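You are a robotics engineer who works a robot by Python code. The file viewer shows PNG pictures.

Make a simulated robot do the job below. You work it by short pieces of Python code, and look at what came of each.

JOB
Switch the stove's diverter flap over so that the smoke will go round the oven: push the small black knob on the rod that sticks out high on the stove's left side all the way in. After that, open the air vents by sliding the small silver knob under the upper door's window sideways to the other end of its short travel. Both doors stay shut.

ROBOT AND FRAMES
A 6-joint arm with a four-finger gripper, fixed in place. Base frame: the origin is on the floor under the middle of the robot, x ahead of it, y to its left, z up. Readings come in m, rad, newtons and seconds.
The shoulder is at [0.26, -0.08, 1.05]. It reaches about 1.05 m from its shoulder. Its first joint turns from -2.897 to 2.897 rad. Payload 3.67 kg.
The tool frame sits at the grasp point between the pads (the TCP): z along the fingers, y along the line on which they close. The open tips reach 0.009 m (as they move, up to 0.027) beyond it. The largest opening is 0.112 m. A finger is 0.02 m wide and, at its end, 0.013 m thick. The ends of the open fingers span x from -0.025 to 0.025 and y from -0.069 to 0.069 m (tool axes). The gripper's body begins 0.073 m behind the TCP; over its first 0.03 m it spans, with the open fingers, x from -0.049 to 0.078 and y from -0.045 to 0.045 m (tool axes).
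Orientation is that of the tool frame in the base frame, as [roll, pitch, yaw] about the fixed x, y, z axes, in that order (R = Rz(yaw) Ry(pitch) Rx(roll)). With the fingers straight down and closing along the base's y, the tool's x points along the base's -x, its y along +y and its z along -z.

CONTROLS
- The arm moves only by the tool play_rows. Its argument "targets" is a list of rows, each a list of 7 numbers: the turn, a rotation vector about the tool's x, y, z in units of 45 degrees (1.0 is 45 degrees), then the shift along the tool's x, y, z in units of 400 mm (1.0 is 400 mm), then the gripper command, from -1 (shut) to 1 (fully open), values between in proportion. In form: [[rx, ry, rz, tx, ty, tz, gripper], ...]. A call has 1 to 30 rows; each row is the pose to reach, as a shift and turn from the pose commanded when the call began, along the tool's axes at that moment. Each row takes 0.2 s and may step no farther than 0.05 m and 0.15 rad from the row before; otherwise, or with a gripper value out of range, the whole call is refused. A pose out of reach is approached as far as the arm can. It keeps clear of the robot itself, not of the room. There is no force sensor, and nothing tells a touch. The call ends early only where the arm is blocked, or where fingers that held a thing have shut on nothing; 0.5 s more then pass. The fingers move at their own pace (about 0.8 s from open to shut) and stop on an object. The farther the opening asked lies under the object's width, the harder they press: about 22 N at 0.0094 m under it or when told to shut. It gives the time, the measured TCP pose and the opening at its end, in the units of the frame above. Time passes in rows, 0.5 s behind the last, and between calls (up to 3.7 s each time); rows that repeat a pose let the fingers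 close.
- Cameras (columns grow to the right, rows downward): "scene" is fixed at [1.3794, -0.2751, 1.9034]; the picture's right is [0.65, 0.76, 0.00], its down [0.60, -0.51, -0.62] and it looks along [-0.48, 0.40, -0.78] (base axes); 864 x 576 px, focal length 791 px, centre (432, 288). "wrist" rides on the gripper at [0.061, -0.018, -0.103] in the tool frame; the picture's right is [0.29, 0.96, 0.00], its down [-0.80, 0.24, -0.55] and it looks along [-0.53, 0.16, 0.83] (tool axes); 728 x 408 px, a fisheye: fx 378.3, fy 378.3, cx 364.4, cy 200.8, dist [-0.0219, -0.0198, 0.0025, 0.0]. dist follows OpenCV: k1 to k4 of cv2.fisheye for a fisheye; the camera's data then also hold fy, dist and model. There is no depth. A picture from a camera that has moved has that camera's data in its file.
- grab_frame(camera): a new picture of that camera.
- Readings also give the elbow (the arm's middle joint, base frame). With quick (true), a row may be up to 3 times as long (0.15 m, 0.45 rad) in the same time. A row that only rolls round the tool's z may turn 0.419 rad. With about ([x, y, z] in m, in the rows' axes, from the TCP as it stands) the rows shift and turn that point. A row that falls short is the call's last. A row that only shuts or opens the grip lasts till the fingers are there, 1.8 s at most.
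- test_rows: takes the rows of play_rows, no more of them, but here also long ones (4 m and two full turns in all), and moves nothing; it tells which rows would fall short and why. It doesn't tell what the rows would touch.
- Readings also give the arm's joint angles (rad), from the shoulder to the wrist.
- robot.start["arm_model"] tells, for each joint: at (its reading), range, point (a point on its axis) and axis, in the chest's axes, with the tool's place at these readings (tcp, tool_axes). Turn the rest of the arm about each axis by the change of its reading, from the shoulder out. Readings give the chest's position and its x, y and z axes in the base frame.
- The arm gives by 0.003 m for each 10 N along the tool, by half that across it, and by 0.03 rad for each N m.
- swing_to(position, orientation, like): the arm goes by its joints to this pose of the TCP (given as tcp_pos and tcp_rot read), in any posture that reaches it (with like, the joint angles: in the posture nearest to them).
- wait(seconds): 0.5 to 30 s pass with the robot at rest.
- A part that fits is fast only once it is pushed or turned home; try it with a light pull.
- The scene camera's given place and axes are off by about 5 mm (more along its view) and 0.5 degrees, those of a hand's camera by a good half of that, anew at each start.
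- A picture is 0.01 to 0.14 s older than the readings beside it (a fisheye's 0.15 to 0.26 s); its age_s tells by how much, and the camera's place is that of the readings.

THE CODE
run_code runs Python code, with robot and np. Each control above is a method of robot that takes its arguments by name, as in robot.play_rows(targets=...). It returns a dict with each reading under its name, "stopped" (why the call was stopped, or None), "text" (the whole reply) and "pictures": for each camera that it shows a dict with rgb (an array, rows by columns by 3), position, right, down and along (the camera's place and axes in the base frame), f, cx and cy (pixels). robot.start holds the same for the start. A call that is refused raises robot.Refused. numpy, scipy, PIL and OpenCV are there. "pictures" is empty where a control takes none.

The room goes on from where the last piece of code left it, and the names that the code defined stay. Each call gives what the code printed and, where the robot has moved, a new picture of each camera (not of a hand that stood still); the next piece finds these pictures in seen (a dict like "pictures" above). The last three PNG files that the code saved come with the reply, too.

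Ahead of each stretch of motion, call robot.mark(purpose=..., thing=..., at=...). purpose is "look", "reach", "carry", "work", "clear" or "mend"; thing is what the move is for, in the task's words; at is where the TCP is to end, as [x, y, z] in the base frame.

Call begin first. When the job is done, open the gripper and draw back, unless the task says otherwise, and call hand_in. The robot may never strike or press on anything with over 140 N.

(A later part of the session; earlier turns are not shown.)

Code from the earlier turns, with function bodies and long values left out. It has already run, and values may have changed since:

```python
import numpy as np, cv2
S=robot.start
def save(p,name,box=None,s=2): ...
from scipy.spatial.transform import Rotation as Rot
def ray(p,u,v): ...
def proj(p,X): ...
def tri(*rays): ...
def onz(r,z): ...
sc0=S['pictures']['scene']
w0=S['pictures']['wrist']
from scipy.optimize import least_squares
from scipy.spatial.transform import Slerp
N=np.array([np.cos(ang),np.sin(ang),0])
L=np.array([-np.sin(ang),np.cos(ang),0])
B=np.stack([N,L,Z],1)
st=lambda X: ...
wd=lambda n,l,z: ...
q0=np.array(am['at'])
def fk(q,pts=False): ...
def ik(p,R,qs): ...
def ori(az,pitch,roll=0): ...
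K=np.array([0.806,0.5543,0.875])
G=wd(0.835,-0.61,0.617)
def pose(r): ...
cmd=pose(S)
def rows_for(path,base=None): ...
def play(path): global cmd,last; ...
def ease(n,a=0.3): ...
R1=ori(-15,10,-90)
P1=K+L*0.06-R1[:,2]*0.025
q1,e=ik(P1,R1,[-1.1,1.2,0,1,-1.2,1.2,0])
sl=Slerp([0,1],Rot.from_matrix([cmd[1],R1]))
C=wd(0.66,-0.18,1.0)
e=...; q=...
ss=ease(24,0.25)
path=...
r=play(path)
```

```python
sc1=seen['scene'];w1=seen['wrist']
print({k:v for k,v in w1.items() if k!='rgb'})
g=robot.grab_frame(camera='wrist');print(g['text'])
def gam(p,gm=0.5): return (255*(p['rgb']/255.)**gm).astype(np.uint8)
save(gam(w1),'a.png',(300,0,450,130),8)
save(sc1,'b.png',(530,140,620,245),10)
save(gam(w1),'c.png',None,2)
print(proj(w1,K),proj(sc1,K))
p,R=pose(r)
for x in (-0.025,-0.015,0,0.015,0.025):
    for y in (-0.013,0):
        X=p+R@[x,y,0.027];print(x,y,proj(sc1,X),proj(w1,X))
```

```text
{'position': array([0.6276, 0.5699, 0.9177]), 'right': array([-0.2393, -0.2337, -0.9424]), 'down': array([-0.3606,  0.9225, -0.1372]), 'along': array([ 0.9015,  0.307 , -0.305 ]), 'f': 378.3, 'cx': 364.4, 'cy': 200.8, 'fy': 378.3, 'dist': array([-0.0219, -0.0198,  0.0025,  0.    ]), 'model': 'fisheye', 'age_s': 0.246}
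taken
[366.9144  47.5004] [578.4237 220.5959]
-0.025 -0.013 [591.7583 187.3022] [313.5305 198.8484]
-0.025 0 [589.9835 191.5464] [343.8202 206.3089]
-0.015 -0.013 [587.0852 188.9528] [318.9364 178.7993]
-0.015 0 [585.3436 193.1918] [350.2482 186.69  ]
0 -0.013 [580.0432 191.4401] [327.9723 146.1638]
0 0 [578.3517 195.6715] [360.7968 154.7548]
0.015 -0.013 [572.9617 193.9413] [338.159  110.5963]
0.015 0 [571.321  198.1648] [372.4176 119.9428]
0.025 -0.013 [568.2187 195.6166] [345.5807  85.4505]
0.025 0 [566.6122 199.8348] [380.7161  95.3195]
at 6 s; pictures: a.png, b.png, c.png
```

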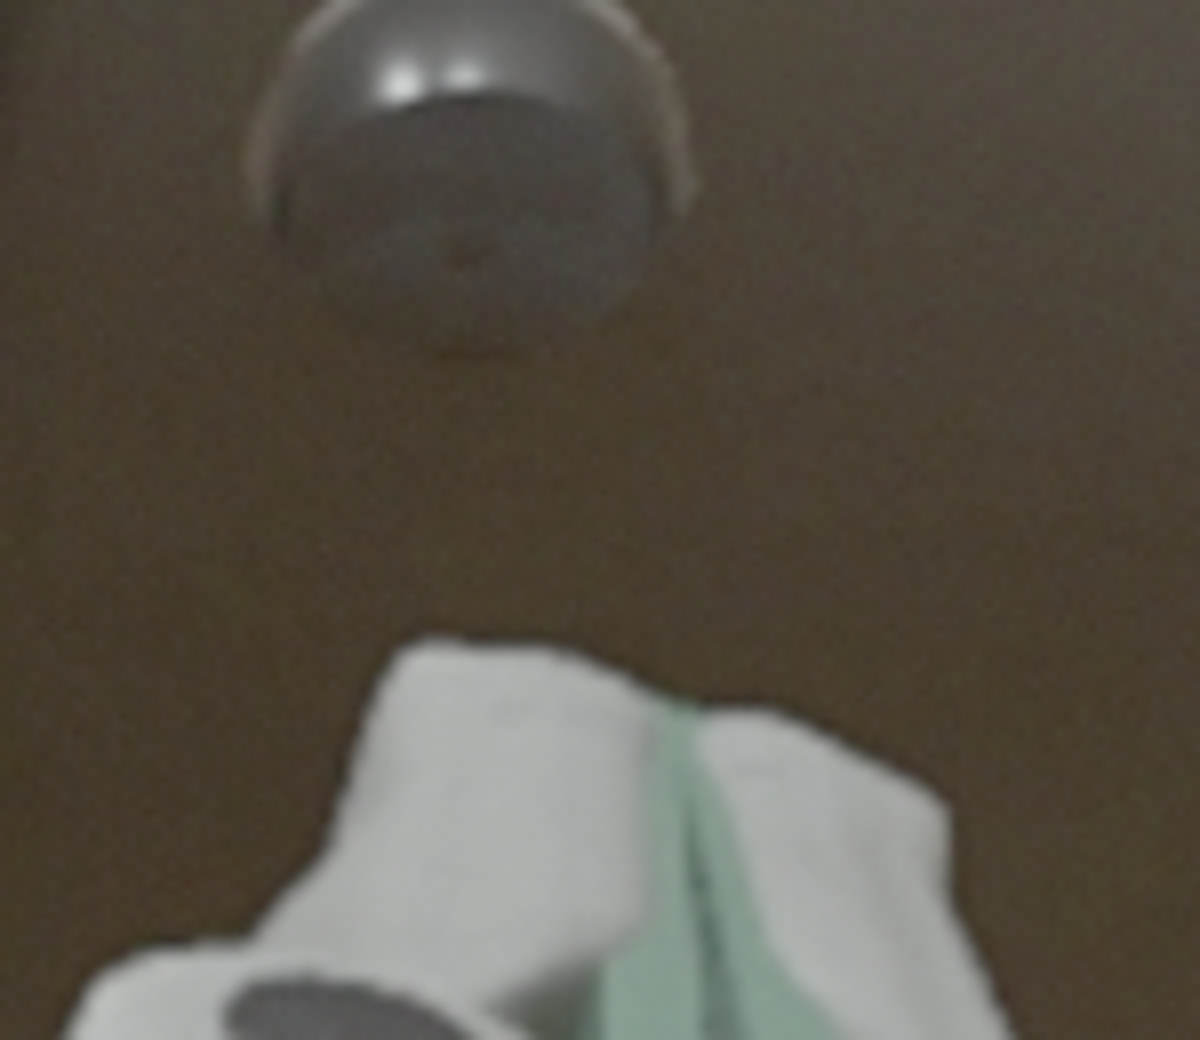

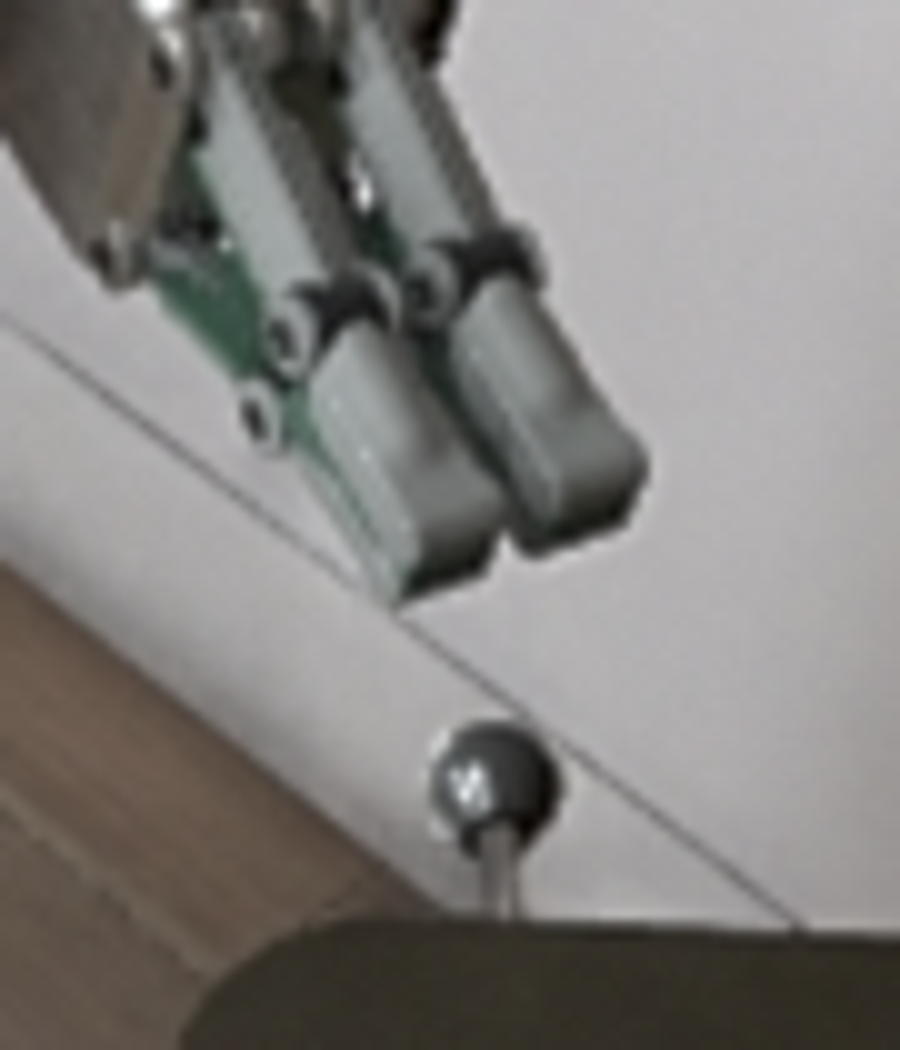

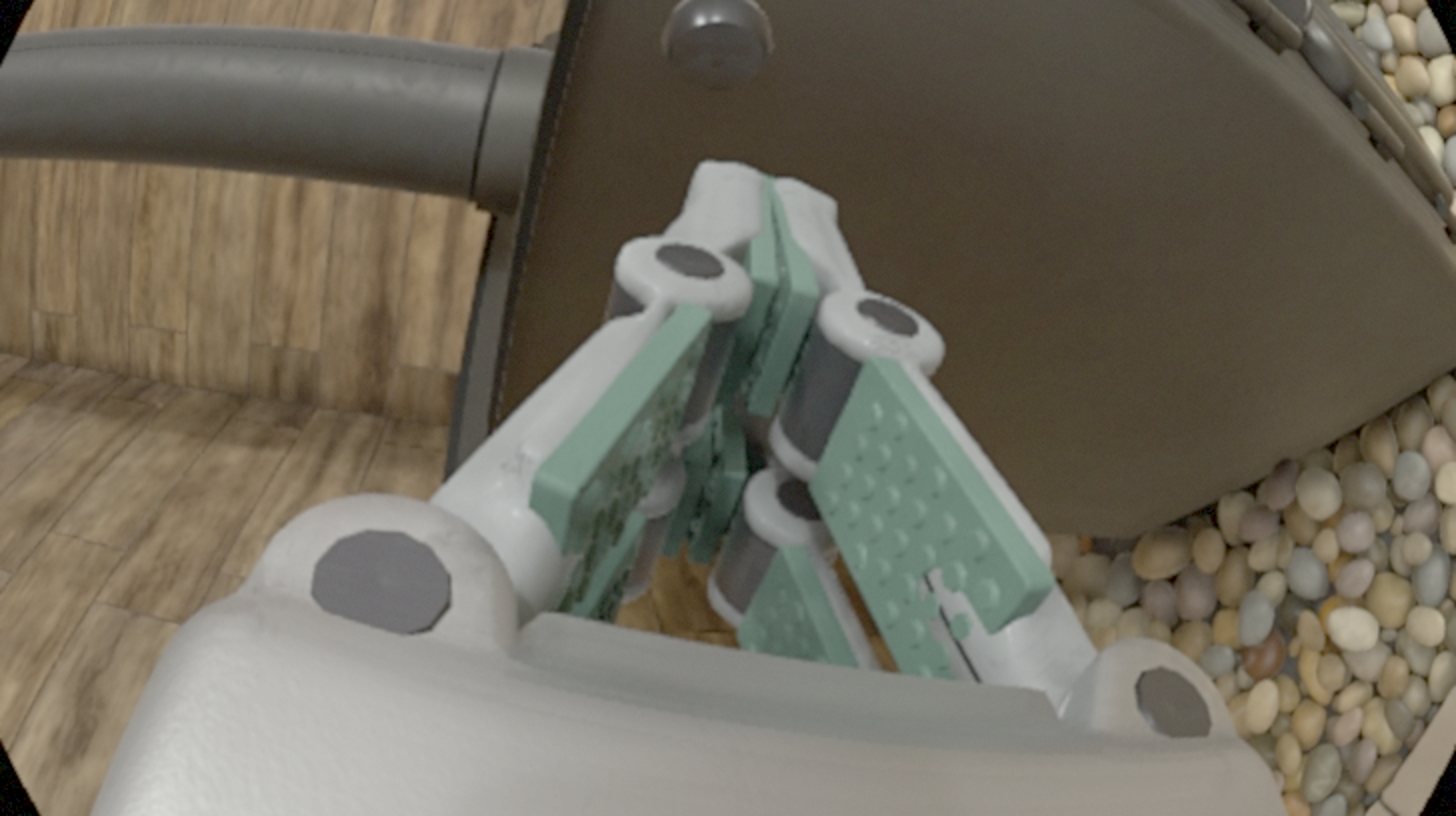

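```python
K2,e=tri(ray(sc1,576.6,218.0),ray(w1,358.2,19.3));print(K2,st(K2),e,np.linalg.norm(K2-w1['position'])*0.142)
K3,e=tri(ray(w0,633.1,321.1),ray(w1,358.2,19.3));print(st(K3),e)
K4,e=tri(ray(w0,633.1,321.1),ray(w1,358.2,19.3),ray(sc1,576.6,218.0));print(st(K4),e)
print('tip',st(p+R@[0,0,0.027]),'cam',st(w1['position']))
def onpl(r,ax,val):
    o,d=r;return o+d*(val-o@ax)/(d@ax)
# top edge on left side: wrist pts vs scene pts
for lval in (-0.28,-0.30,-0.32,-0.34,-0.36):
    print(lval,[st(onpl(ray(w1,*uv),L,lval)) for uv in ((284,2),(268,70),(246,210))],st(onpl(ray(sc1,600,232.7),L,lval)))
# fingertip edge in tool frame
for uv in ((385,88),(352,80),(418,100)):
    o,d=ray(w1,*uv);ot=R.T@(o-p);dt=R.T@d;print(ot+dt*(0.025-ot[0])/dt[0],ot+dt*(0.027-ot[2])/dt[2])
save(gam(w0),'a.png',(570,290,660,380),11)
```

```text
[0.8051 0.5448 0.8845] [ 0.9501 -0.2057  0.8845] [0.0033021676400073947, 0.0033021676400072464] 0.02588547956703977
[ 0.9458 -0.2064  0.8803] [0.0029175526496170354, 0.002917552649616908]
[ 0.9491 -0.205   0.8813] [0.005251730090199425, 0.002875496347841456, 0.005525078837323904]
tip [ 0.9605 -0.1392  0.8774] cam [ 0.8456 -0.06    0.9177]
-0.28 [array([ 0.9976, -0.28  ,  0.9187]), array([ 1.0672, -0.28  ,  0.9186]), array([ 1.3496, -0.28  ,  0.9163])] [ 0.9806 -0.28    0.9319]
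-0.3 [array([ 1.0114, -0.3   ,  0.9188]), array([ 1.0873, -0.3   ,  0.9187]), array([ 1.3954, -0.3   ,  0.9162])] [ 0.9756 -0.3     0.9533]
-0.32 [array([ 1.0252, -0.32  ,  0.9189]), array([ 1.1075, -0.32  ,  0.9188]), array([ 1.4412, -0.32  ,  0.9161])] [ 0.9707 -0.32    0.9748]
-0.34 [array([ 1.0391, -0.34  ,  0.919 ]), array([ 1.1276, -0.34  ,  0.9189]), array([ 1.487 , -0.34  ,  0.9159])] [ 0.9657 -0.34    0.9962]
-0.36 [array([ 1.0529, -0.36  ,  0.9191]), array([ 1.1477, -0.36  ,  0.919 ]), array([ 1.5328, -0.36  ,  0.9158])] [ 0.9607 -0.36    1.0176]
[0.025  0.0022 0.0386] [0.0281 0.0006 0.027 ]
[ 0.025  -0.0109  0.0365] [ 0.0276 -0.0114  0.027 ]
[0.025  0.0155 0.0358] [0.0274 0.0134 0.027 ]
at 6 s; pictures: a.png
```

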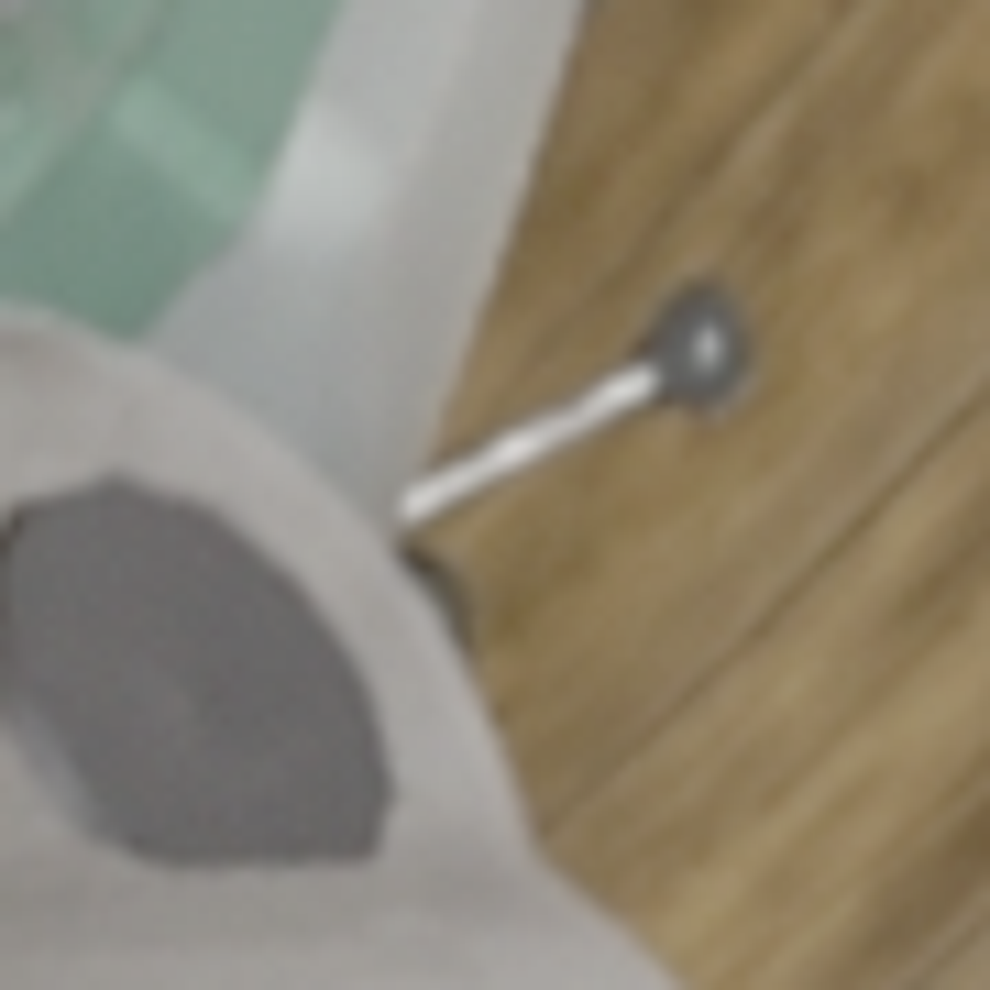

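```python
def corr(p,e):
    M=np.stack([p['right'],p['down'],p['along']],1);U,_,V=np.linalg.svd(M);M=U@V
    M2=M@Rot.from_rotvec(e[3:]).as_matrix();d=dict(p);d['position']=p['position']+M@e[:3];d['right'],d['down'],d['along']=M2.T;return d
pA,RA=pose(r)
obs={'ball':[(sc1,579.1,218.0,.5),(w0,633.3,321.0,.7),(w1,358.2,19.3,1.5)],
 'stip':[(sc0,490.3,490.3,.7),(w0,404.8,272.5,.7)],
 'ltip':[(sc0,481,560,.7),(w0,394.5,191,2.5)]}
known=[(sc1,pA+RA@[0.025,0,0.027],569.3,199.5,.8),(sc1,pA+RA@[-0.025,0,0.027],592.5,191.5,.8),(w1,pA+RA@[0.025,0,0.027],384.8,88,2.0)]
def solve(obs,known,X0):
    names=list(obs)
    def cam(p,x): return corr(p,x[6:12] if p.get('model') else x[:6])
    def f(x):
        res=[x[:3]/[.004,.004,.007],x[3:6]/.007,x[6:9]/.0025,x[9:12]/.004]
        for i,nm in enumerate(names):
            for p,u,v,s in obs[nm]: res.append((proj(cam(p,x),x[12+3*i:15+3*i])-[u,v])/s)
        for p,X,u,v,s in known: res.append((proj(cam(p,x),X)-[u,v])/s)
        return np.concatenate(res)
    o=least_squares(f,np.r_[np.zeros(12),np.concatenate([tri(*[ray(p,u,v) for p,u,v,s in obs[nm]])[0] for nm in names])])
    Cv=np.linalg.inv(o.jac.T@o.jac)
    print(o.x[:12],o.fun.round(1));out={}
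    for i,nm in enumerate(names):
        out[nm]=o.x[12+3*i:15+3*i];c=Cv[12+3*i:15+3*i,12+3*i:15+3*i];print(nm,st(out[nm]),np.sqrt(np.diag(B.T@c@B)))
    return o.x[:6],o.x[6:12],out
es,ew,pts=solve(obs,known,None)
print(np.linalg.norm(pts['ball']-corr(w1,ew)['position'])*0.142)
c=corr(sc1,es);a=onz(ray(c,547.5,260),.93);b=onz(ray(c,560,575),.93);cc=onz(ray(c,580,232),.93);d=onz(ray(c,863,244),.93)
print(st(a),st(b),st(cc),st(d))
```

```text
[-0.0018  0.0009 -0.0036 -0.0001 -0.0035  0.0028 -0.0021  0.0027 -0.001
 -0.0052  0.0047 -0.0003] [-0.4  0.2 -0.5 -0.  -0.5  0.4 -0.8  1.1 -0.4 -1.3  1.2 -0.1 -0.9  0.8
  0.5  0.4 -0.5  0.6 -0.2  0.2  0.4  0.1  0.1 -0.  -0.4 -0.1  0.7 -0.6
  0.8 -1.  -0.  -0.5]
ball [ 0.9507 -0.205   0.8835] [0.001  0.0013 0.0009]
stip [ 0.8126 -0.6117  0.6285] [0.0032 0.0022 0.0042]
ltip [ 0.8116 -0.6136  0.2979] [0.0048 0.0045 0.0125]
0.02619266978264164
[ 0.8861 -0.3457  0.93  ] [ 0.8851 -0.8533  0.93  ] [ 0.9422 -0.281   0.93  ] [ 1.4049 -0.2825  0.93  ]
at 6 s; pictures: none, as the robot has not moved
```

```python
ball=pts['ball'];seat=ball-R1[:,2]*0.039;off=cmd[0]-pA;print(st(seat),st(off))
a=pA;b=seat+L*0.008;c=seat+L*0.03
path=[((1-s)**2*a+2*s*(1-s)*c+s*s*b+off,R1,-1.) for s in (0.15,0.45,0.75,1.0)]
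path+=[(seat+off-L*d,R1,-1.) for d in (0.0,0.007,0.014,0.02)]
robot.mark(purpose='work',thing='small black knob on the rod',at=(seat-L*0.02).tolist())
r=play(path);r2=r
w2=r['pictures']['wrist'];sc2=r['pictures']['scene']
save(gam(w2),'a.png',(270,0,470,150),6);save(sc2,'b.png',(530,160,620,255),10)
```

```text
[ 0.9323 -0.1714  0.8903] [-0.002  -0.0022 -0.0029]
rows 8 max step 0.0164 0.0
clock: 7.9
tcp_pos: [0.7783, 0.542, 0.8876]
tcp_rot: [-1.75, 0.003, -1.829]
finger_gap: 0.0
joint angles: [-1.164, 1.237, 0.0, 1.206, -1.571, 1.339, 0.86]
elbow: [0.4198, 0.2993, 1.1536]
joints allow a turn about the tool's z of: [2.094, -3.84]
chest position: [0.2602, 0.002, 1.0494]
chest axes: [[1.0, 0.0002, -0.0013], [-0.0002, 1.0, -0.0019], [0.0013, 0.0019, 1.0]]
stopped None st [ 0.9296 -0.1882  0.8876] err [-0.0007  0.0054  0.0001] [0.0041 0.0037 0.0036]
Traceback (most recent call last):
  File "code10", line 8, in <module>
    w2=r['pictures']['wrist'];sc2=r['pictures']['scene']
       ~~~~~~~~~~~~~^^^^^^^^^
KeyError: 'wrist'
at 8 s; pictures: scene, wrist
```

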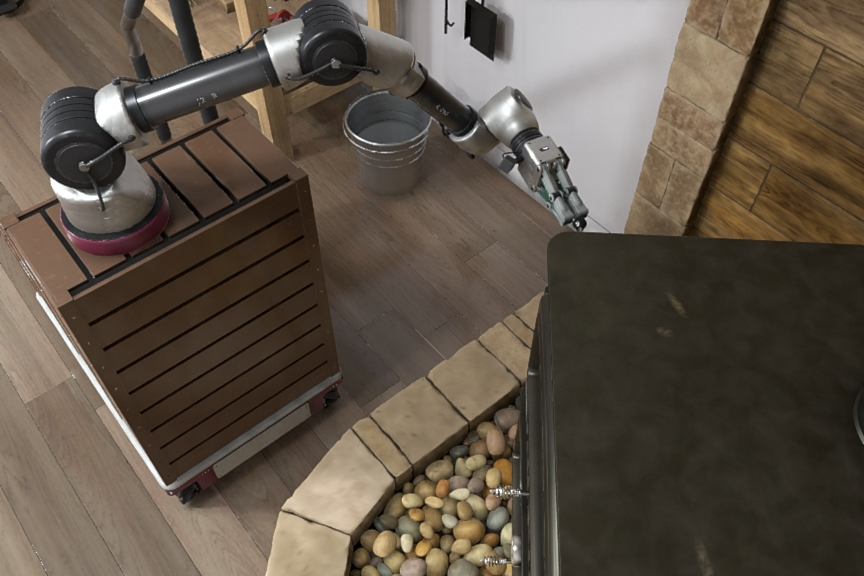

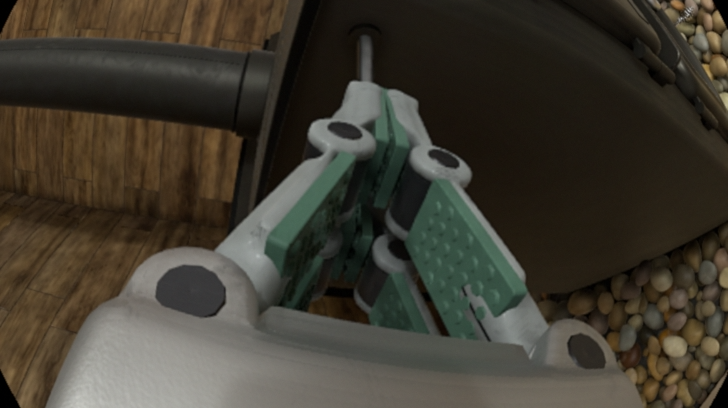

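```python
w2=seen['wrist'];sc2=seen['scene']
save(gam(w2),'a.png',(310,0,430,110),9);save(sc2,'b.png',(530,160,620,255),10)
c2=corr(w2,ew);print(st(w2['position']),st(pose(r2)[0]+pose(r2)[1]@(RA.T@(w1['position']-pA))))
for l in np.arange(-0.22,-0.32,-0.01): print(round(l,3),proj(c2,wd(0.9507,l,0.8835)),proj(corr(sc2,es),wd(0.9507,l,0.8835)))
```

```text
[ 0.8279 -0.132   0.9255] [ 0.8271 -0.1328  0.9231]
-0.22 [362.2759 136.8181] [579.1312 224.5996]
-0.23 [362.0871 118.0035] [579.4557 228.7637]
-0.24 [361.9145 100.5725] [579.783  232.9653]
-0.25 [361.7571  84.4514] [580.1133 237.2049]
-0.26 [361.6134  69.557 ] [580.4466 241.4829]
-0.27 [361.4822  55.8016] [580.783 245.8  ]
-0.28 [361.3625  43.0975] [581.1224 250.1567]
-0.29 [361.2531  31.359 ] [581.4649 254.5534]
-0.3 [361.153   20.5046] [581.8107 258.9909]
-0.31 [361.0613  10.4578] [582.1596 263.4696]
at 8 s; pictures: a.png, b.png
```

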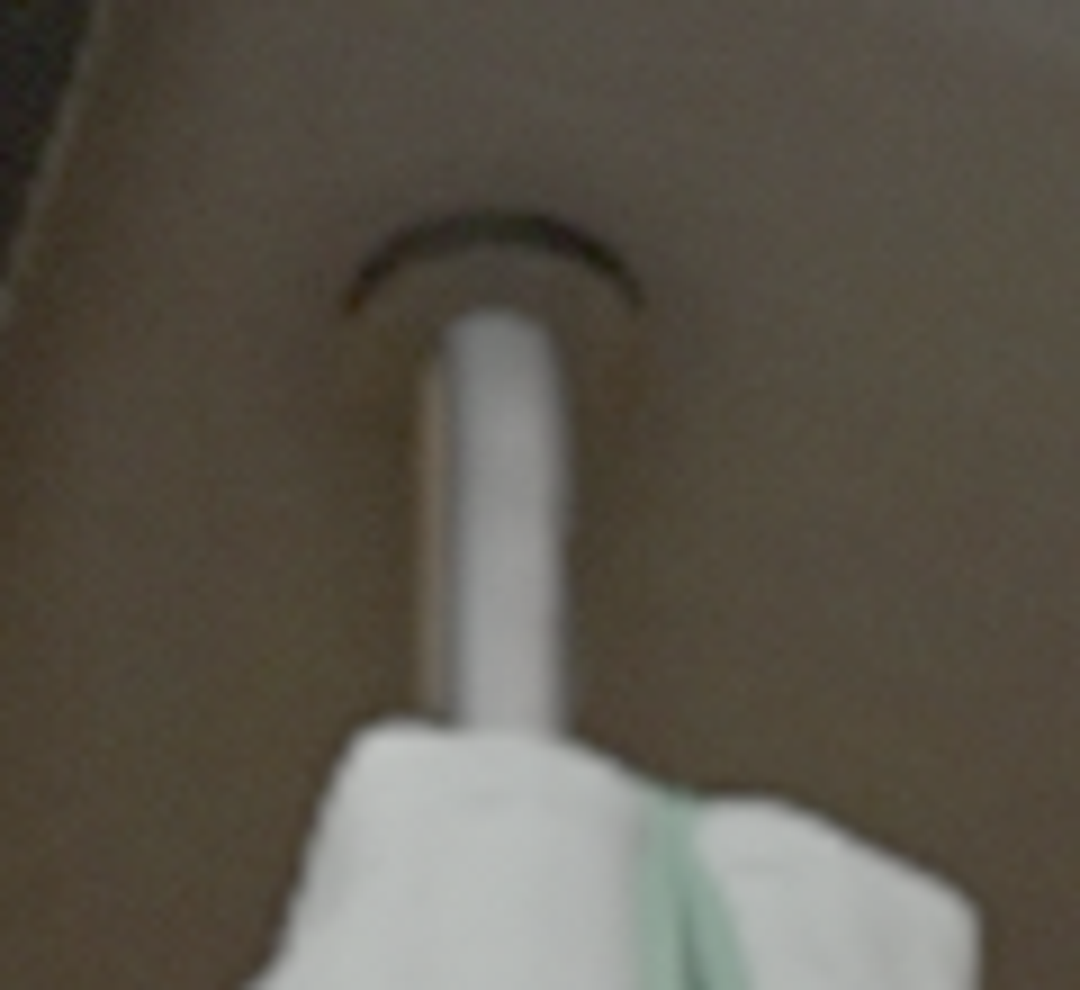

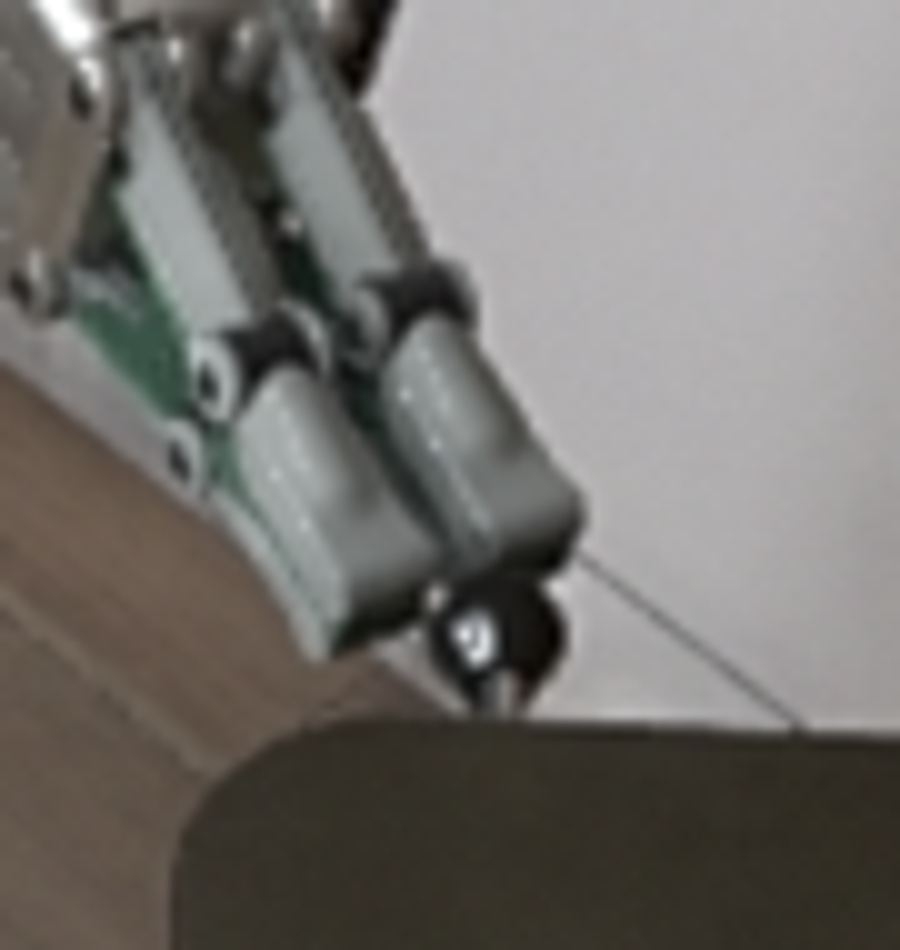

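```python
c0=cmd[0].copy()
path=[(c0-L*d+N*0.003*min(1,d/0.02),R1,-1.) for d in (0.005,0.013,0.022,0.030,0.037,0.042,0.045,0.048)]
robot.mark(purpose='work',thing='small black knob on the rod',at=(path[-1][0]-off).tolist())
r3=play(path)
```

```text
rows 8 max step 0.0091 0
clock: 9.7
tcp_pos: [0.8149, 0.5107, 0.8883]
tcp_rot: [-1.751, -0.002, -1.836]
finger_gap: 0.0
joint angles: [-1.098, 1.21, 0.0, 1.271, -1.623, 1.302, 0.897]
elbow: [0.4462, 0.2859, 1.1623]
joints allow a turn about the tool's z of: [2.094, -3.84]
chest position: [0.26, 0.0014, 1.0494]
chest axes: [[1.0, 0.0001, -0.0011], [-0.0001, 1.0, -0.0014], [0.0011, 0.0014, 1.0]]
stopped None st [ 0.9322 -0.2363  0.8883] err [-0.0011  0.0053  0.0008] [-0.0005  0.006  -0.0034]
at 10 s; pictures: scene, wrist
```

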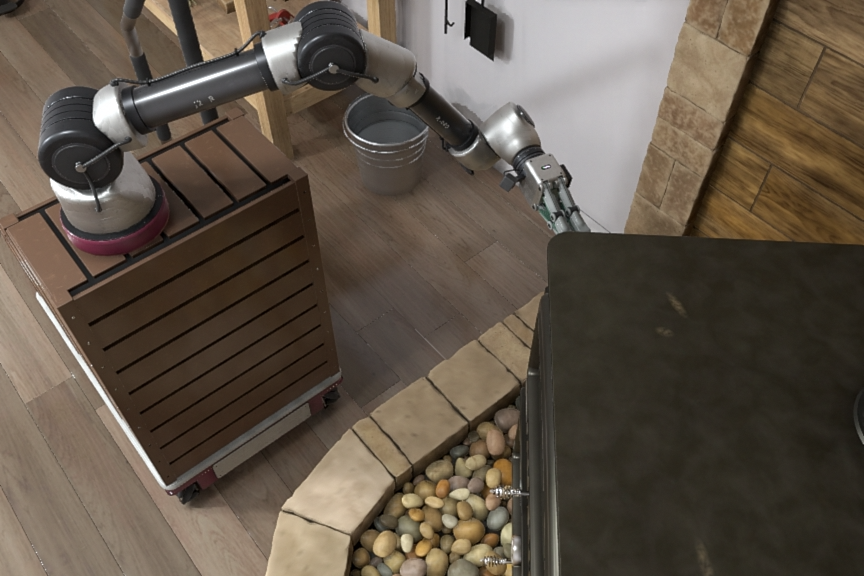

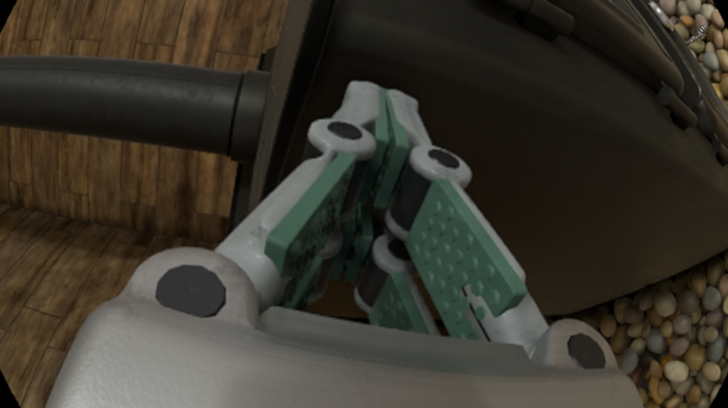

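```python
w3=seen['wrist'];sc3=seen['scene']
c0=cmd[0].copy()
path=[(c0-L*d,R1,-1.) for d in (0.0025,0.005,0.007)]
robot.mark(purpose='work',thing='small black knob on the rod',at=(path[-1][0]-off).tolist())
r4=play(path)
```

```text
rows 3 max step 0.0025 0
clock: 10.4
tcp_pos: [0.8149, 0.5105, 0.8883]
tcp_rot: [-1.753, 0.0, -1.828]
finger_gap: 0.0
joint angles: [-1.094, 1.201, 0.0, 1.288, -1.635, 1.295, 0.908]
elbow: [0.4486, 0.2843, 1.1649]
joints allow a turn about the tool's z of: [2.094, -3.84]
chest position: [0.2612, 0.0018, 1.0489]
chest axes: [[1.0, 0.0004, -0.0009], [-0.0004, 1.0, -0.002], [0.0009, 0.002, 1.0]]
stopped None st [ 0.9321 -0.2365  0.8883] err [-0.0012  0.0121  0.0008] [0.002  0.0074 0.0046]
at 10 s; pictures: scene, wrist
```

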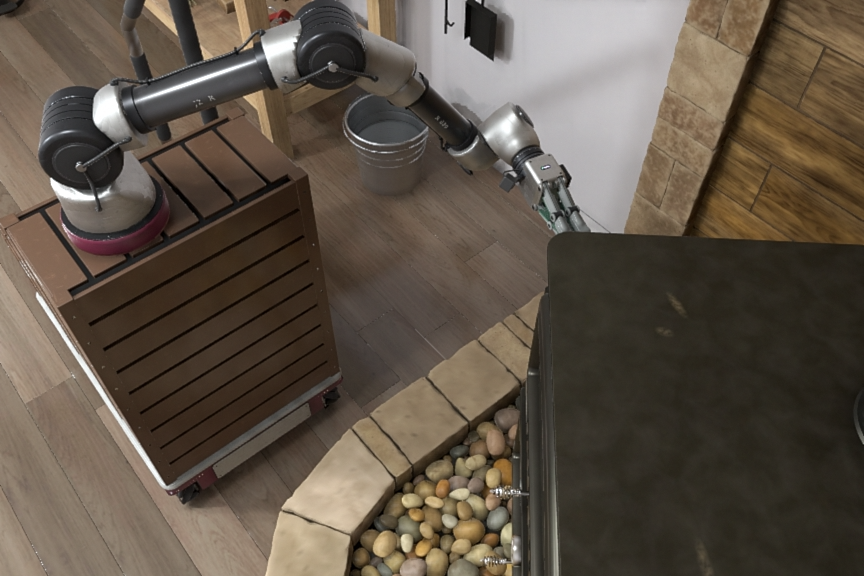

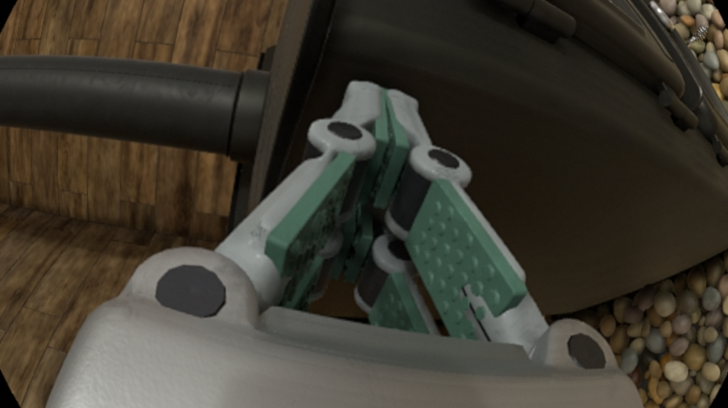

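```python
q4=np.array(r4['joint angles'])
G=wd(0.84,-0.612,0.628)
for pit in (20,30):
  R2=ori(46.3,pit,0);P2=G-R2[:,2]*0.10
  q2,e=ik(P2,R2,[-.2,1.2,0,1,-1.2,-1,1]);print(pit,st(P2),q2,e)
  for Pb in (wd(0.80,-0.215,0.885),wd(0.76,-0.23,0.87)):
    qb,e=ik(Pb,R1,q4);print('back',st(Pb),qb,e)
    for s in np.linspace(0,1,11):
        p_,R_,P_=fk(qb+(q2-qb)*s,True)
        T=np.array([st(p_+R_@[x,y,0.027]) for x in (-.025,.025) for y in (-.04,.04)])
        print('  ',round(s,1),st(p_),round(T[:,0].max(),3),st(P_[5]))
```

```text
20 [ 0.746  -0.612   0.6622] [-0.1659  1.3394  0.      1.6999 -0.6677 -1.1404  0.0674] 7.908584556847734e-08
back [ 0.8   -0.215  0.885] [-1.1928  1.0114  0.      1.7786 -1.619   1.3672  1.2138] 3.7118630099741244e-08
   0.0 [ 0.8   -0.215  0.885] 0.838 [ 0.6882 -0.0107  0.926 ]
   0.1 [ 0.7911 -0.274   0.8063] 0.834 [ 0.7091 -0.0768  0.9078]
   0.2 [ 0.774  -0.3165  0.7354] 0.817 [ 0.7213 -0.1449  0.8893]
   0.3 [ 0.7567 -0.3441  0.6762] 0.799 [ 0.7246 -0.2136  0.8707]
   0.4 [ 0.7454 -0.362   0.6313] 0.787 [ 0.719  -0.2817  0.8521]
   0.5 [ 0.7433 -0.3775  0.6021] 0.784 [ 0.7047 -0.348   0.8335]
   0.6 [ 0.7498 -0.3982  0.5888] 0.792 [ 0.6822 -0.4111  0.815 ]
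   0.7 [ 0.7606 -0.4304  0.5903] 0.804 [ 0.652  -0.47    0.7967]
   0.8 [ 0.7687 -0.4777  0.6049] 0.812 [ 0.6149 -0.5237  0.7785]
   0.9 [ 0.7663 -0.5397  0.6298] 0.807 [ 0.5718 -0.5713  0.7606]
   1.0 [ 0.746  -0.612   0.6622] 0.78 [ 0.5238 -0.612   0.7431]
back [ 0.76 -0.23  0.87] [-1.1918  0.9862  0.      1.9186 -1.6433  1.3738  1.3309] 4.6283152919145865e-08
   0.0 [ 0.76 -0.23  0.87] 0.798 [ 0.6482 -0.0257  0.911 ]
   0.1 [ 0.7479 -0.2864  0.7939] 0.79 [ 0.6719 -0.0865  0.8951]
   0.2 [ 0.7294 -0.325   0.7253] 0.771 [ 0.6875 -0.1501  0.8788]
   0.3 [ 0.7131 -0.3482  0.6676] 0.753 [ 0.6947 -0.2151  0.8623]
   0.4 [ 0.7053 -0.3616  0.6238] 0.744 [ 0.6934 -0.2804  0.8456]
   0.5 [ 0.7088 -0.3734  0.5953] 0.748 [ 0.6836 -0.3447  0.8287]
   0.6 [ 0.7225 -0.3918  0.5825] 0.763 [ 0.6657 -0.4068  0.8116]
   0.7 [ 0.7411 -0.4234  0.5849] 0.783 [ 0.64   -0.4656  0.7945]
   0.8 [ 0.757  -0.4718  0.6007] 0.8 [ 0.6073 -0.52    0.7773]
   0.9 [ 0.7612 -0.5363  0.6275] 0.802 [ 0.5682 -0.569   0.7602]
   1.0 [ 0.746  -0.612   0.6622] 0.78 [ 0.5238 -0.612   0.7431]
30 [ 0.7534 -0.612   0.678 ] [-0.1907  1.2356  0.      1.7319 -0.6887 -0.9086  0.1275] 8.728949101900144e-08
back [ 0.8   -0.215  0.885] [-1.1928  1.0114  0.      1.7786 -1.619   1.3672  1.2138] 3.7118630099741244e-08
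   0.0 [ 0.8   -0.215  0.885] 0.838 [ 0.6882 -0.0107  0.926 ]
   0.1 [ 0.7917 -0.2746  0.8169] 0.834 [ 0.7091 -0.0751  0.9134]
   0.2 [ 0.7761 -0.3197  0.755 ] 0.819 [ 0.7219 -0.1414  0.9005]
   0.3 [ 0.7599 -0.3518  0.7024] 0.802 [ 0.7266 -0.2085  0.8876]
   0.4 [ 0.7483 -0.3746  0.6614] 0.789 [ 0.723  -0.2753  0.8745]
   0.5 [ 0.7442 -0.394   0.6333] 0.784 [ 0.7114 -0.3407  0.8614]
   0.6 [ 0.7478 -0.4162  0.6188] 0.788 [ 0.692  -0.4036  0.8482]
   0.7 [ 0.7562 -0.4468  0.6173] 0.798 [ 0.6654 -0.463   0.8351]
   0.8 [ 0.7642 -0.4896  0.6279] 0.806 [ 0.6321 -0.5181  0.822 ]
   0.9 [ 0.7654 -0.5454  0.6489] 0.806 [ 0.5929 -0.568   0.8091]
   1.0 [ 0.7534 -0.612   0.678 ] 0.789 [ 0.5486 -0.612   0.7962]
back [ 0.76 -0.23  0.87] [-1.1918  0.9862  0.      1.9186 -1.6433  1.3738  1.3309] 4.6283152919145865e-08
   0.0 [ 0.76 -0.23  0.87] 0.798 [ 0.6482 -0.0257  0.911 ]
   0.1 [ 0.749  -0.2868  0.8043] 0.79 [ 0.672  -0.0849  0.9004]
   0.2 [ 0.7325 -0.3282  0.7445] 0.774 [ 0.6883 -0.1468  0.8896]
   0.3 [ 0.7174 -0.356   0.6934] 0.757 [ 0.6968 -0.2103  0.8785]
   0.4 [ 0.7091 -0.3747  0.6534] 0.747 [ 0.6975 -0.2743  0.8672]
   0.5 [ 0.7103 -0.3905  0.626 ] 0.748 [ 0.6904 -0.3377  0.8557]
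   0.6 [ 0.7206 -0.4104  0.6121] 0.759 [ 0.6755 -0.3996  0.844 ]
   0.7 [ 0.7364 -0.4403  0.6116] 0.776 [ 0.6534 -0.4588  0.8323]
   0.8 [ 0.7519 -0.4839  0.6235] 0.793 [ 0.6244 -0.5145  0.8203]
   0.9 [ 0.7599 -0.542   0.6464] 0.8 [ 0.5892 -0.5658  0.8083]
   1.0 [ 0.7534 -0.612   0.678 ] 0.789 [ 0.5486 -0.612   0.7962]
at 10 s; pictures: none, as the robot has not moved
```

```python
Pb=wd(0.775,-0.22,0.875);a=cmd[0].copy();c=wd(0.90,-0.175,0.89);GO=-0.1
ss=ease(9,0.35)
path=[((1-s)**2*a+2*s*(1-s)*c+s*s*Pb,R1,float(-1+(GO+1)*np.clip((i-2)/4,0,1))) for i,s in enumerate(ss)]
for p_,_,g_ in path: print(st(p_),g_)
robot.mark(purpose='clear',thing='small black knob on the rod',at=Pb.tolist())
r5=play(path)
```

```text
[ 0.9314 -0.2447  0.8876] -1.0
[ 0.925  -0.234   0.8878] -1.0
[ 0.9116 -0.2197  0.8877] -1.0
[ 0.8899 -0.208   0.8866] -0.775
[ 0.8629 -0.2031  0.8844] -0.55
[ 0.8305 -0.2051  0.8813] -0.32499999999999996
[ 0.801  -0.2116  0.878 ] -0.09999999999999998
[ 0.7817 -0.2176  0.8758] -0.09999999999999998
[ 0.775 -0.22   0.875] -0.09999999999999998
rows 9 max step 0.0326 0
clock: 12.6
tcp_pos: [0.6918, 0.4095, 0.8753]
tcp_rot: [-1.747, -0.003, -1.832]
finger_gap: 0.0502
joint angles: [-1.204, 0.99, 0.0, 1.868, -1.621, 1.375, 1.283]
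elbow: [0.3942, 0.2711, 1.2487]
joints allow a turn about the tool's z of: [1.571, -4.189]
chest position: [0.2616, 0.0006, 1.0498]
chest axes: [[1.0, 0.0001, -0.0014], [-0.0001, 1.0, -0.0013], [0.0014, 0.0013, 1.0]]
stopped None st [ 0.774  -0.2172  0.8753] err [-0.001   0.0028  0.0003] [-0.0025  0.0024  0.0006]
at 13 s; pictures: scene, wrist
```

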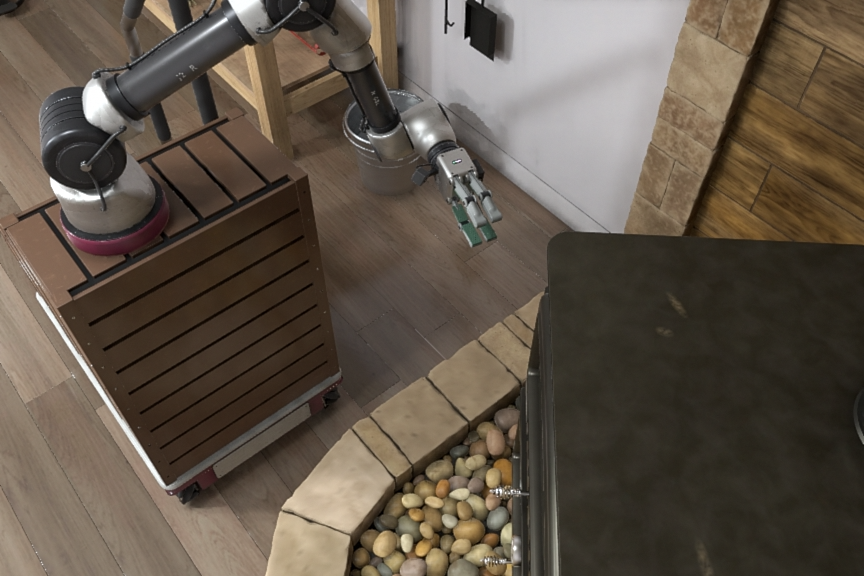

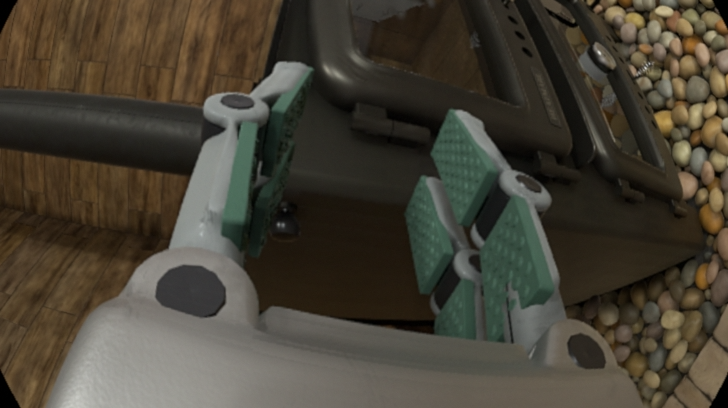

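```python
w5=seen['wrist'];sc5=seen['scene']
ims=[robot.grab_frame(camera='wrist')['pictures']['wrist']['rgb'].astype(float) for _ in range(6)]
av=dict(w5);av['rgb']=np.mean(ims,0)
save(gam(av),'a.png',(250,180,330,260),12);save(gam(av),'b.png',None,2)
c5=corr(w5,ew)
for l in (-0.255,-0.265,-0.275,-0.282): print(l,proj(c5,wd(0.9507,l,0.8835)))
```

```text
-0.255 [279.1455 241.5262]
-0.265 [280.1178 229.466 ]
-0.275 [281.1245 217.6923]
-0.282 [281.8466 209.6287]
at 13 s; pictures: a.png, b.png
```

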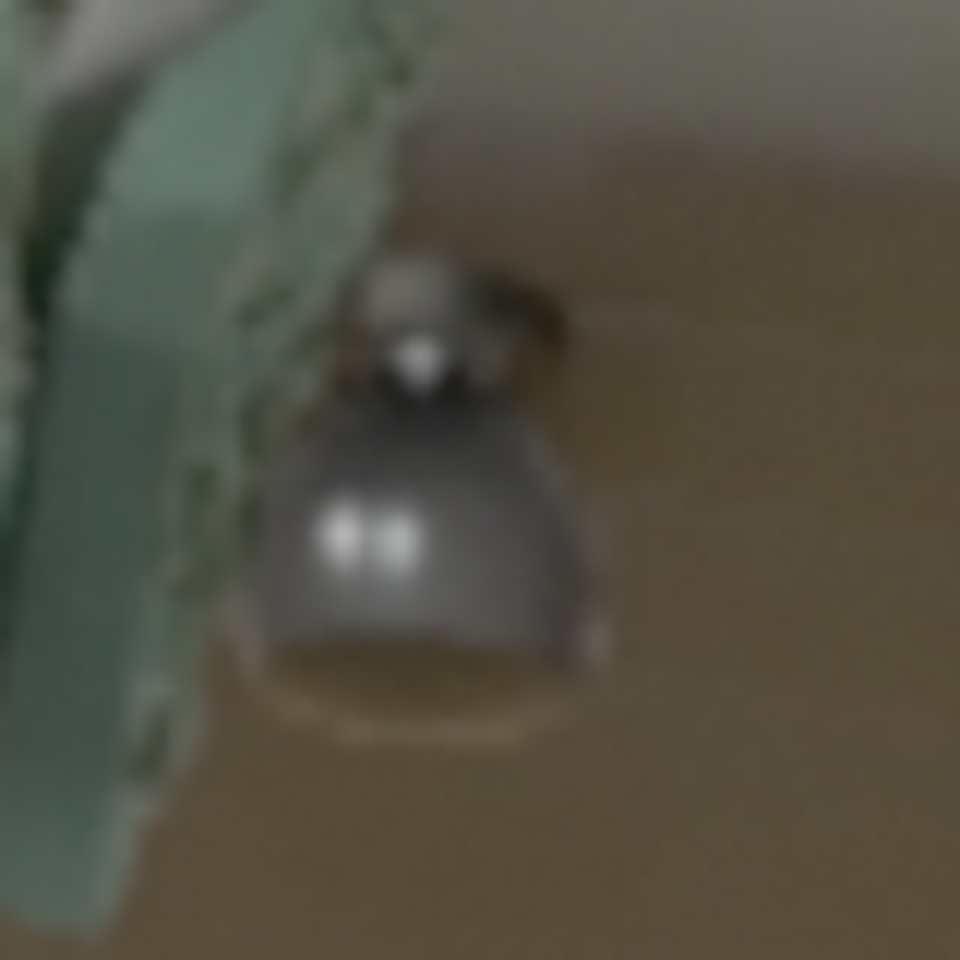

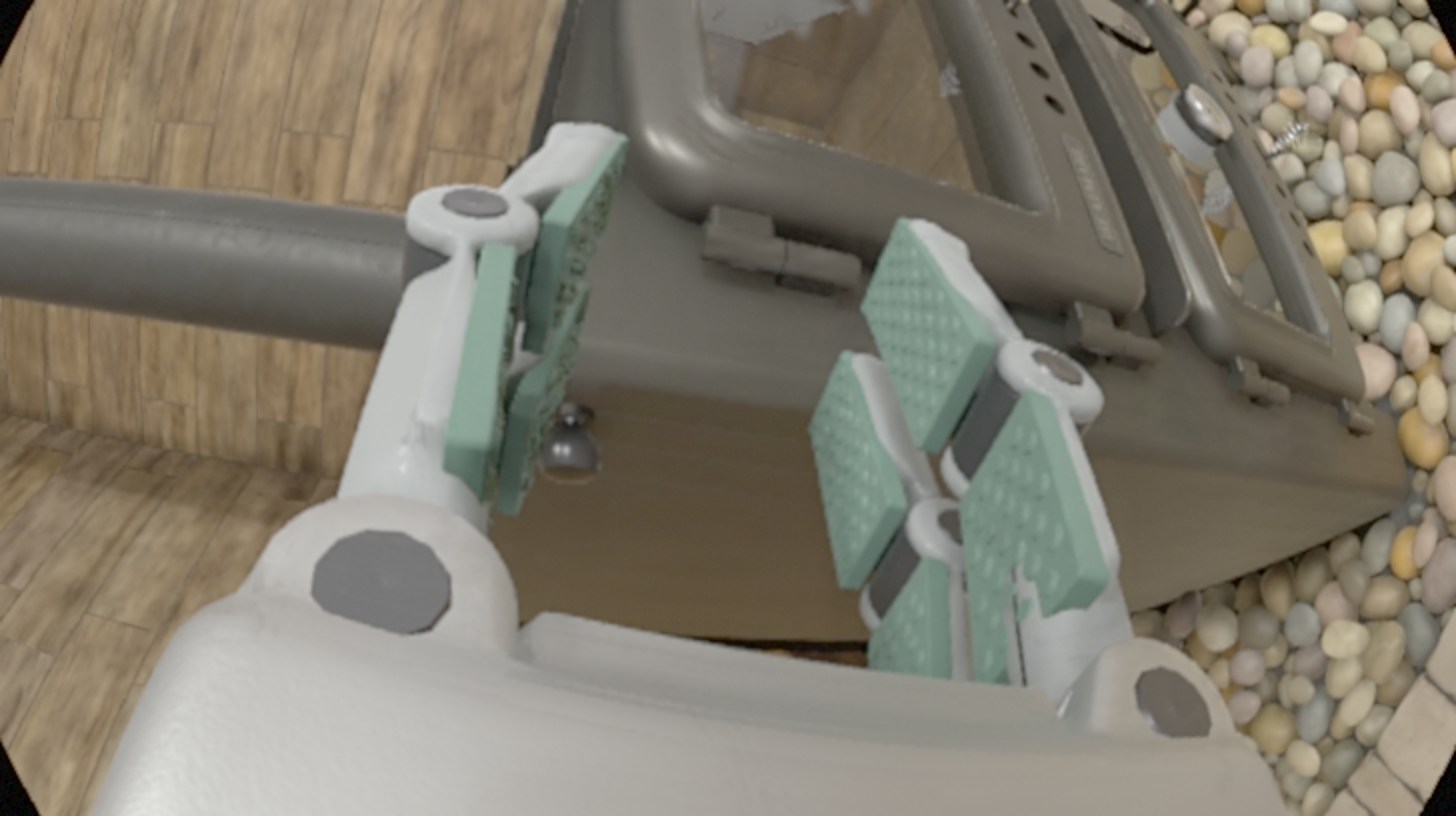

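```python
R2=ori(46.3,25,0);P2=G-R2[:,2]*0.11
q2,e=ik(P2,R2,[-.2,1.2,0,1,-1.2,-1,1]);print(st(P2),q2,e)
robot.mark(purpose='reach',thing='small silver knob under the upper door\'s window',at=P2.tolist())
r6=robot.swing_to(position=P2.tolist(),orientation=Rot.from_matrix(R2).as_euler('xyz').tolist(),like=q2.tolist())
print(r6['text'],r6['stopped']);cmd=(P2,R2);print(st(pose(r6)[0]-P2),Rot.from_matrix(pose(r6)[1]@R2.T).as_rotvec())
```

```text
[ 0.7403 -0.612   0.6745] [-0.1674  1.2698  0.      1.7527 -0.679  -1.0401  0.0825] 8.29142604727239e-08
clock: 16.7
tcp_pos: [0.9548, 0.1132, 0.6747]
tcp_rot: [3.139, 1.137, -2.333]
finger_gap: 0.0502
joint angles: [-0.166, 1.265, 0.0, 1.759, -0.682, -1.045, 0.082]
elbow: [0.6707, -0.0117, 1.1419]
chest position: [0.2608, -0.0003, 1.0496]
chest axes: [[1.0, 0.0, -0.0018], [0.0, 1.0, 0.0001], [0.0018, -0.0001, 1.0]] None
[ 0.0012 -0.0001  0.0002] [ 0.0026 -0.001   0.0029]
at 17 s; pictures: scene, wrist
```

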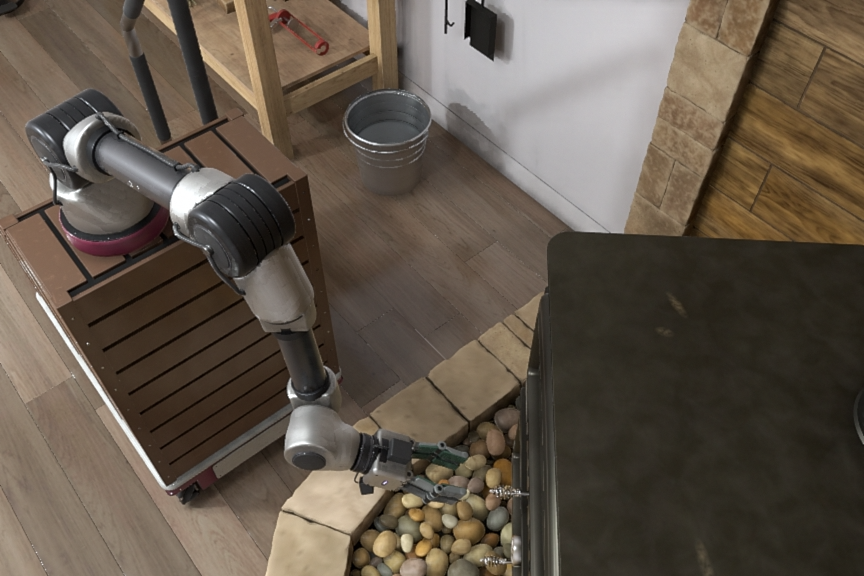

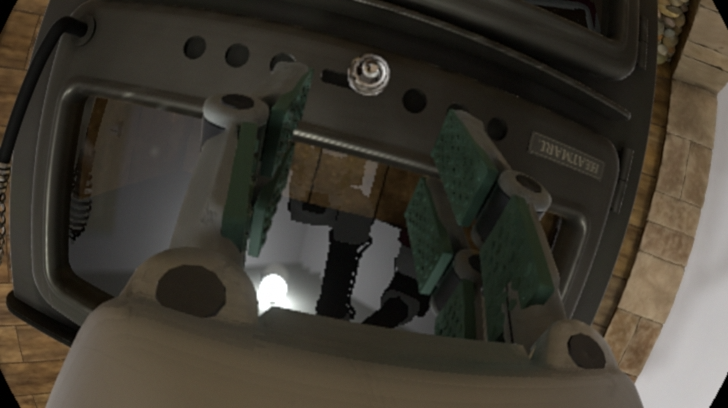

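```python
w6=seen['wrist'];sc6=seen['scene']
def avg(cam,n=6):
    ps=[robot.grab_frame(camera=cam)['pictures'][cam] for _ in range(n)];d=dict(ps[-1]);d['rgb']=np.mean([p['rgb'].astype(float) for p in ps],0);return d
a6=avg('wrist');s6=avg('scene')
save(gam(a6),'a.png',(310,35,440,125),10);save(gam(a6),'b.png',(170,10,530,160),4);save(gam(s6,0.8),'c.png',(420,435,540,515),11)
print(st(w6['position']))
```

```text
[ 0.6212 -0.6308  0.6636]
at 17 s; pictures: a.png, b.png, c.png
```

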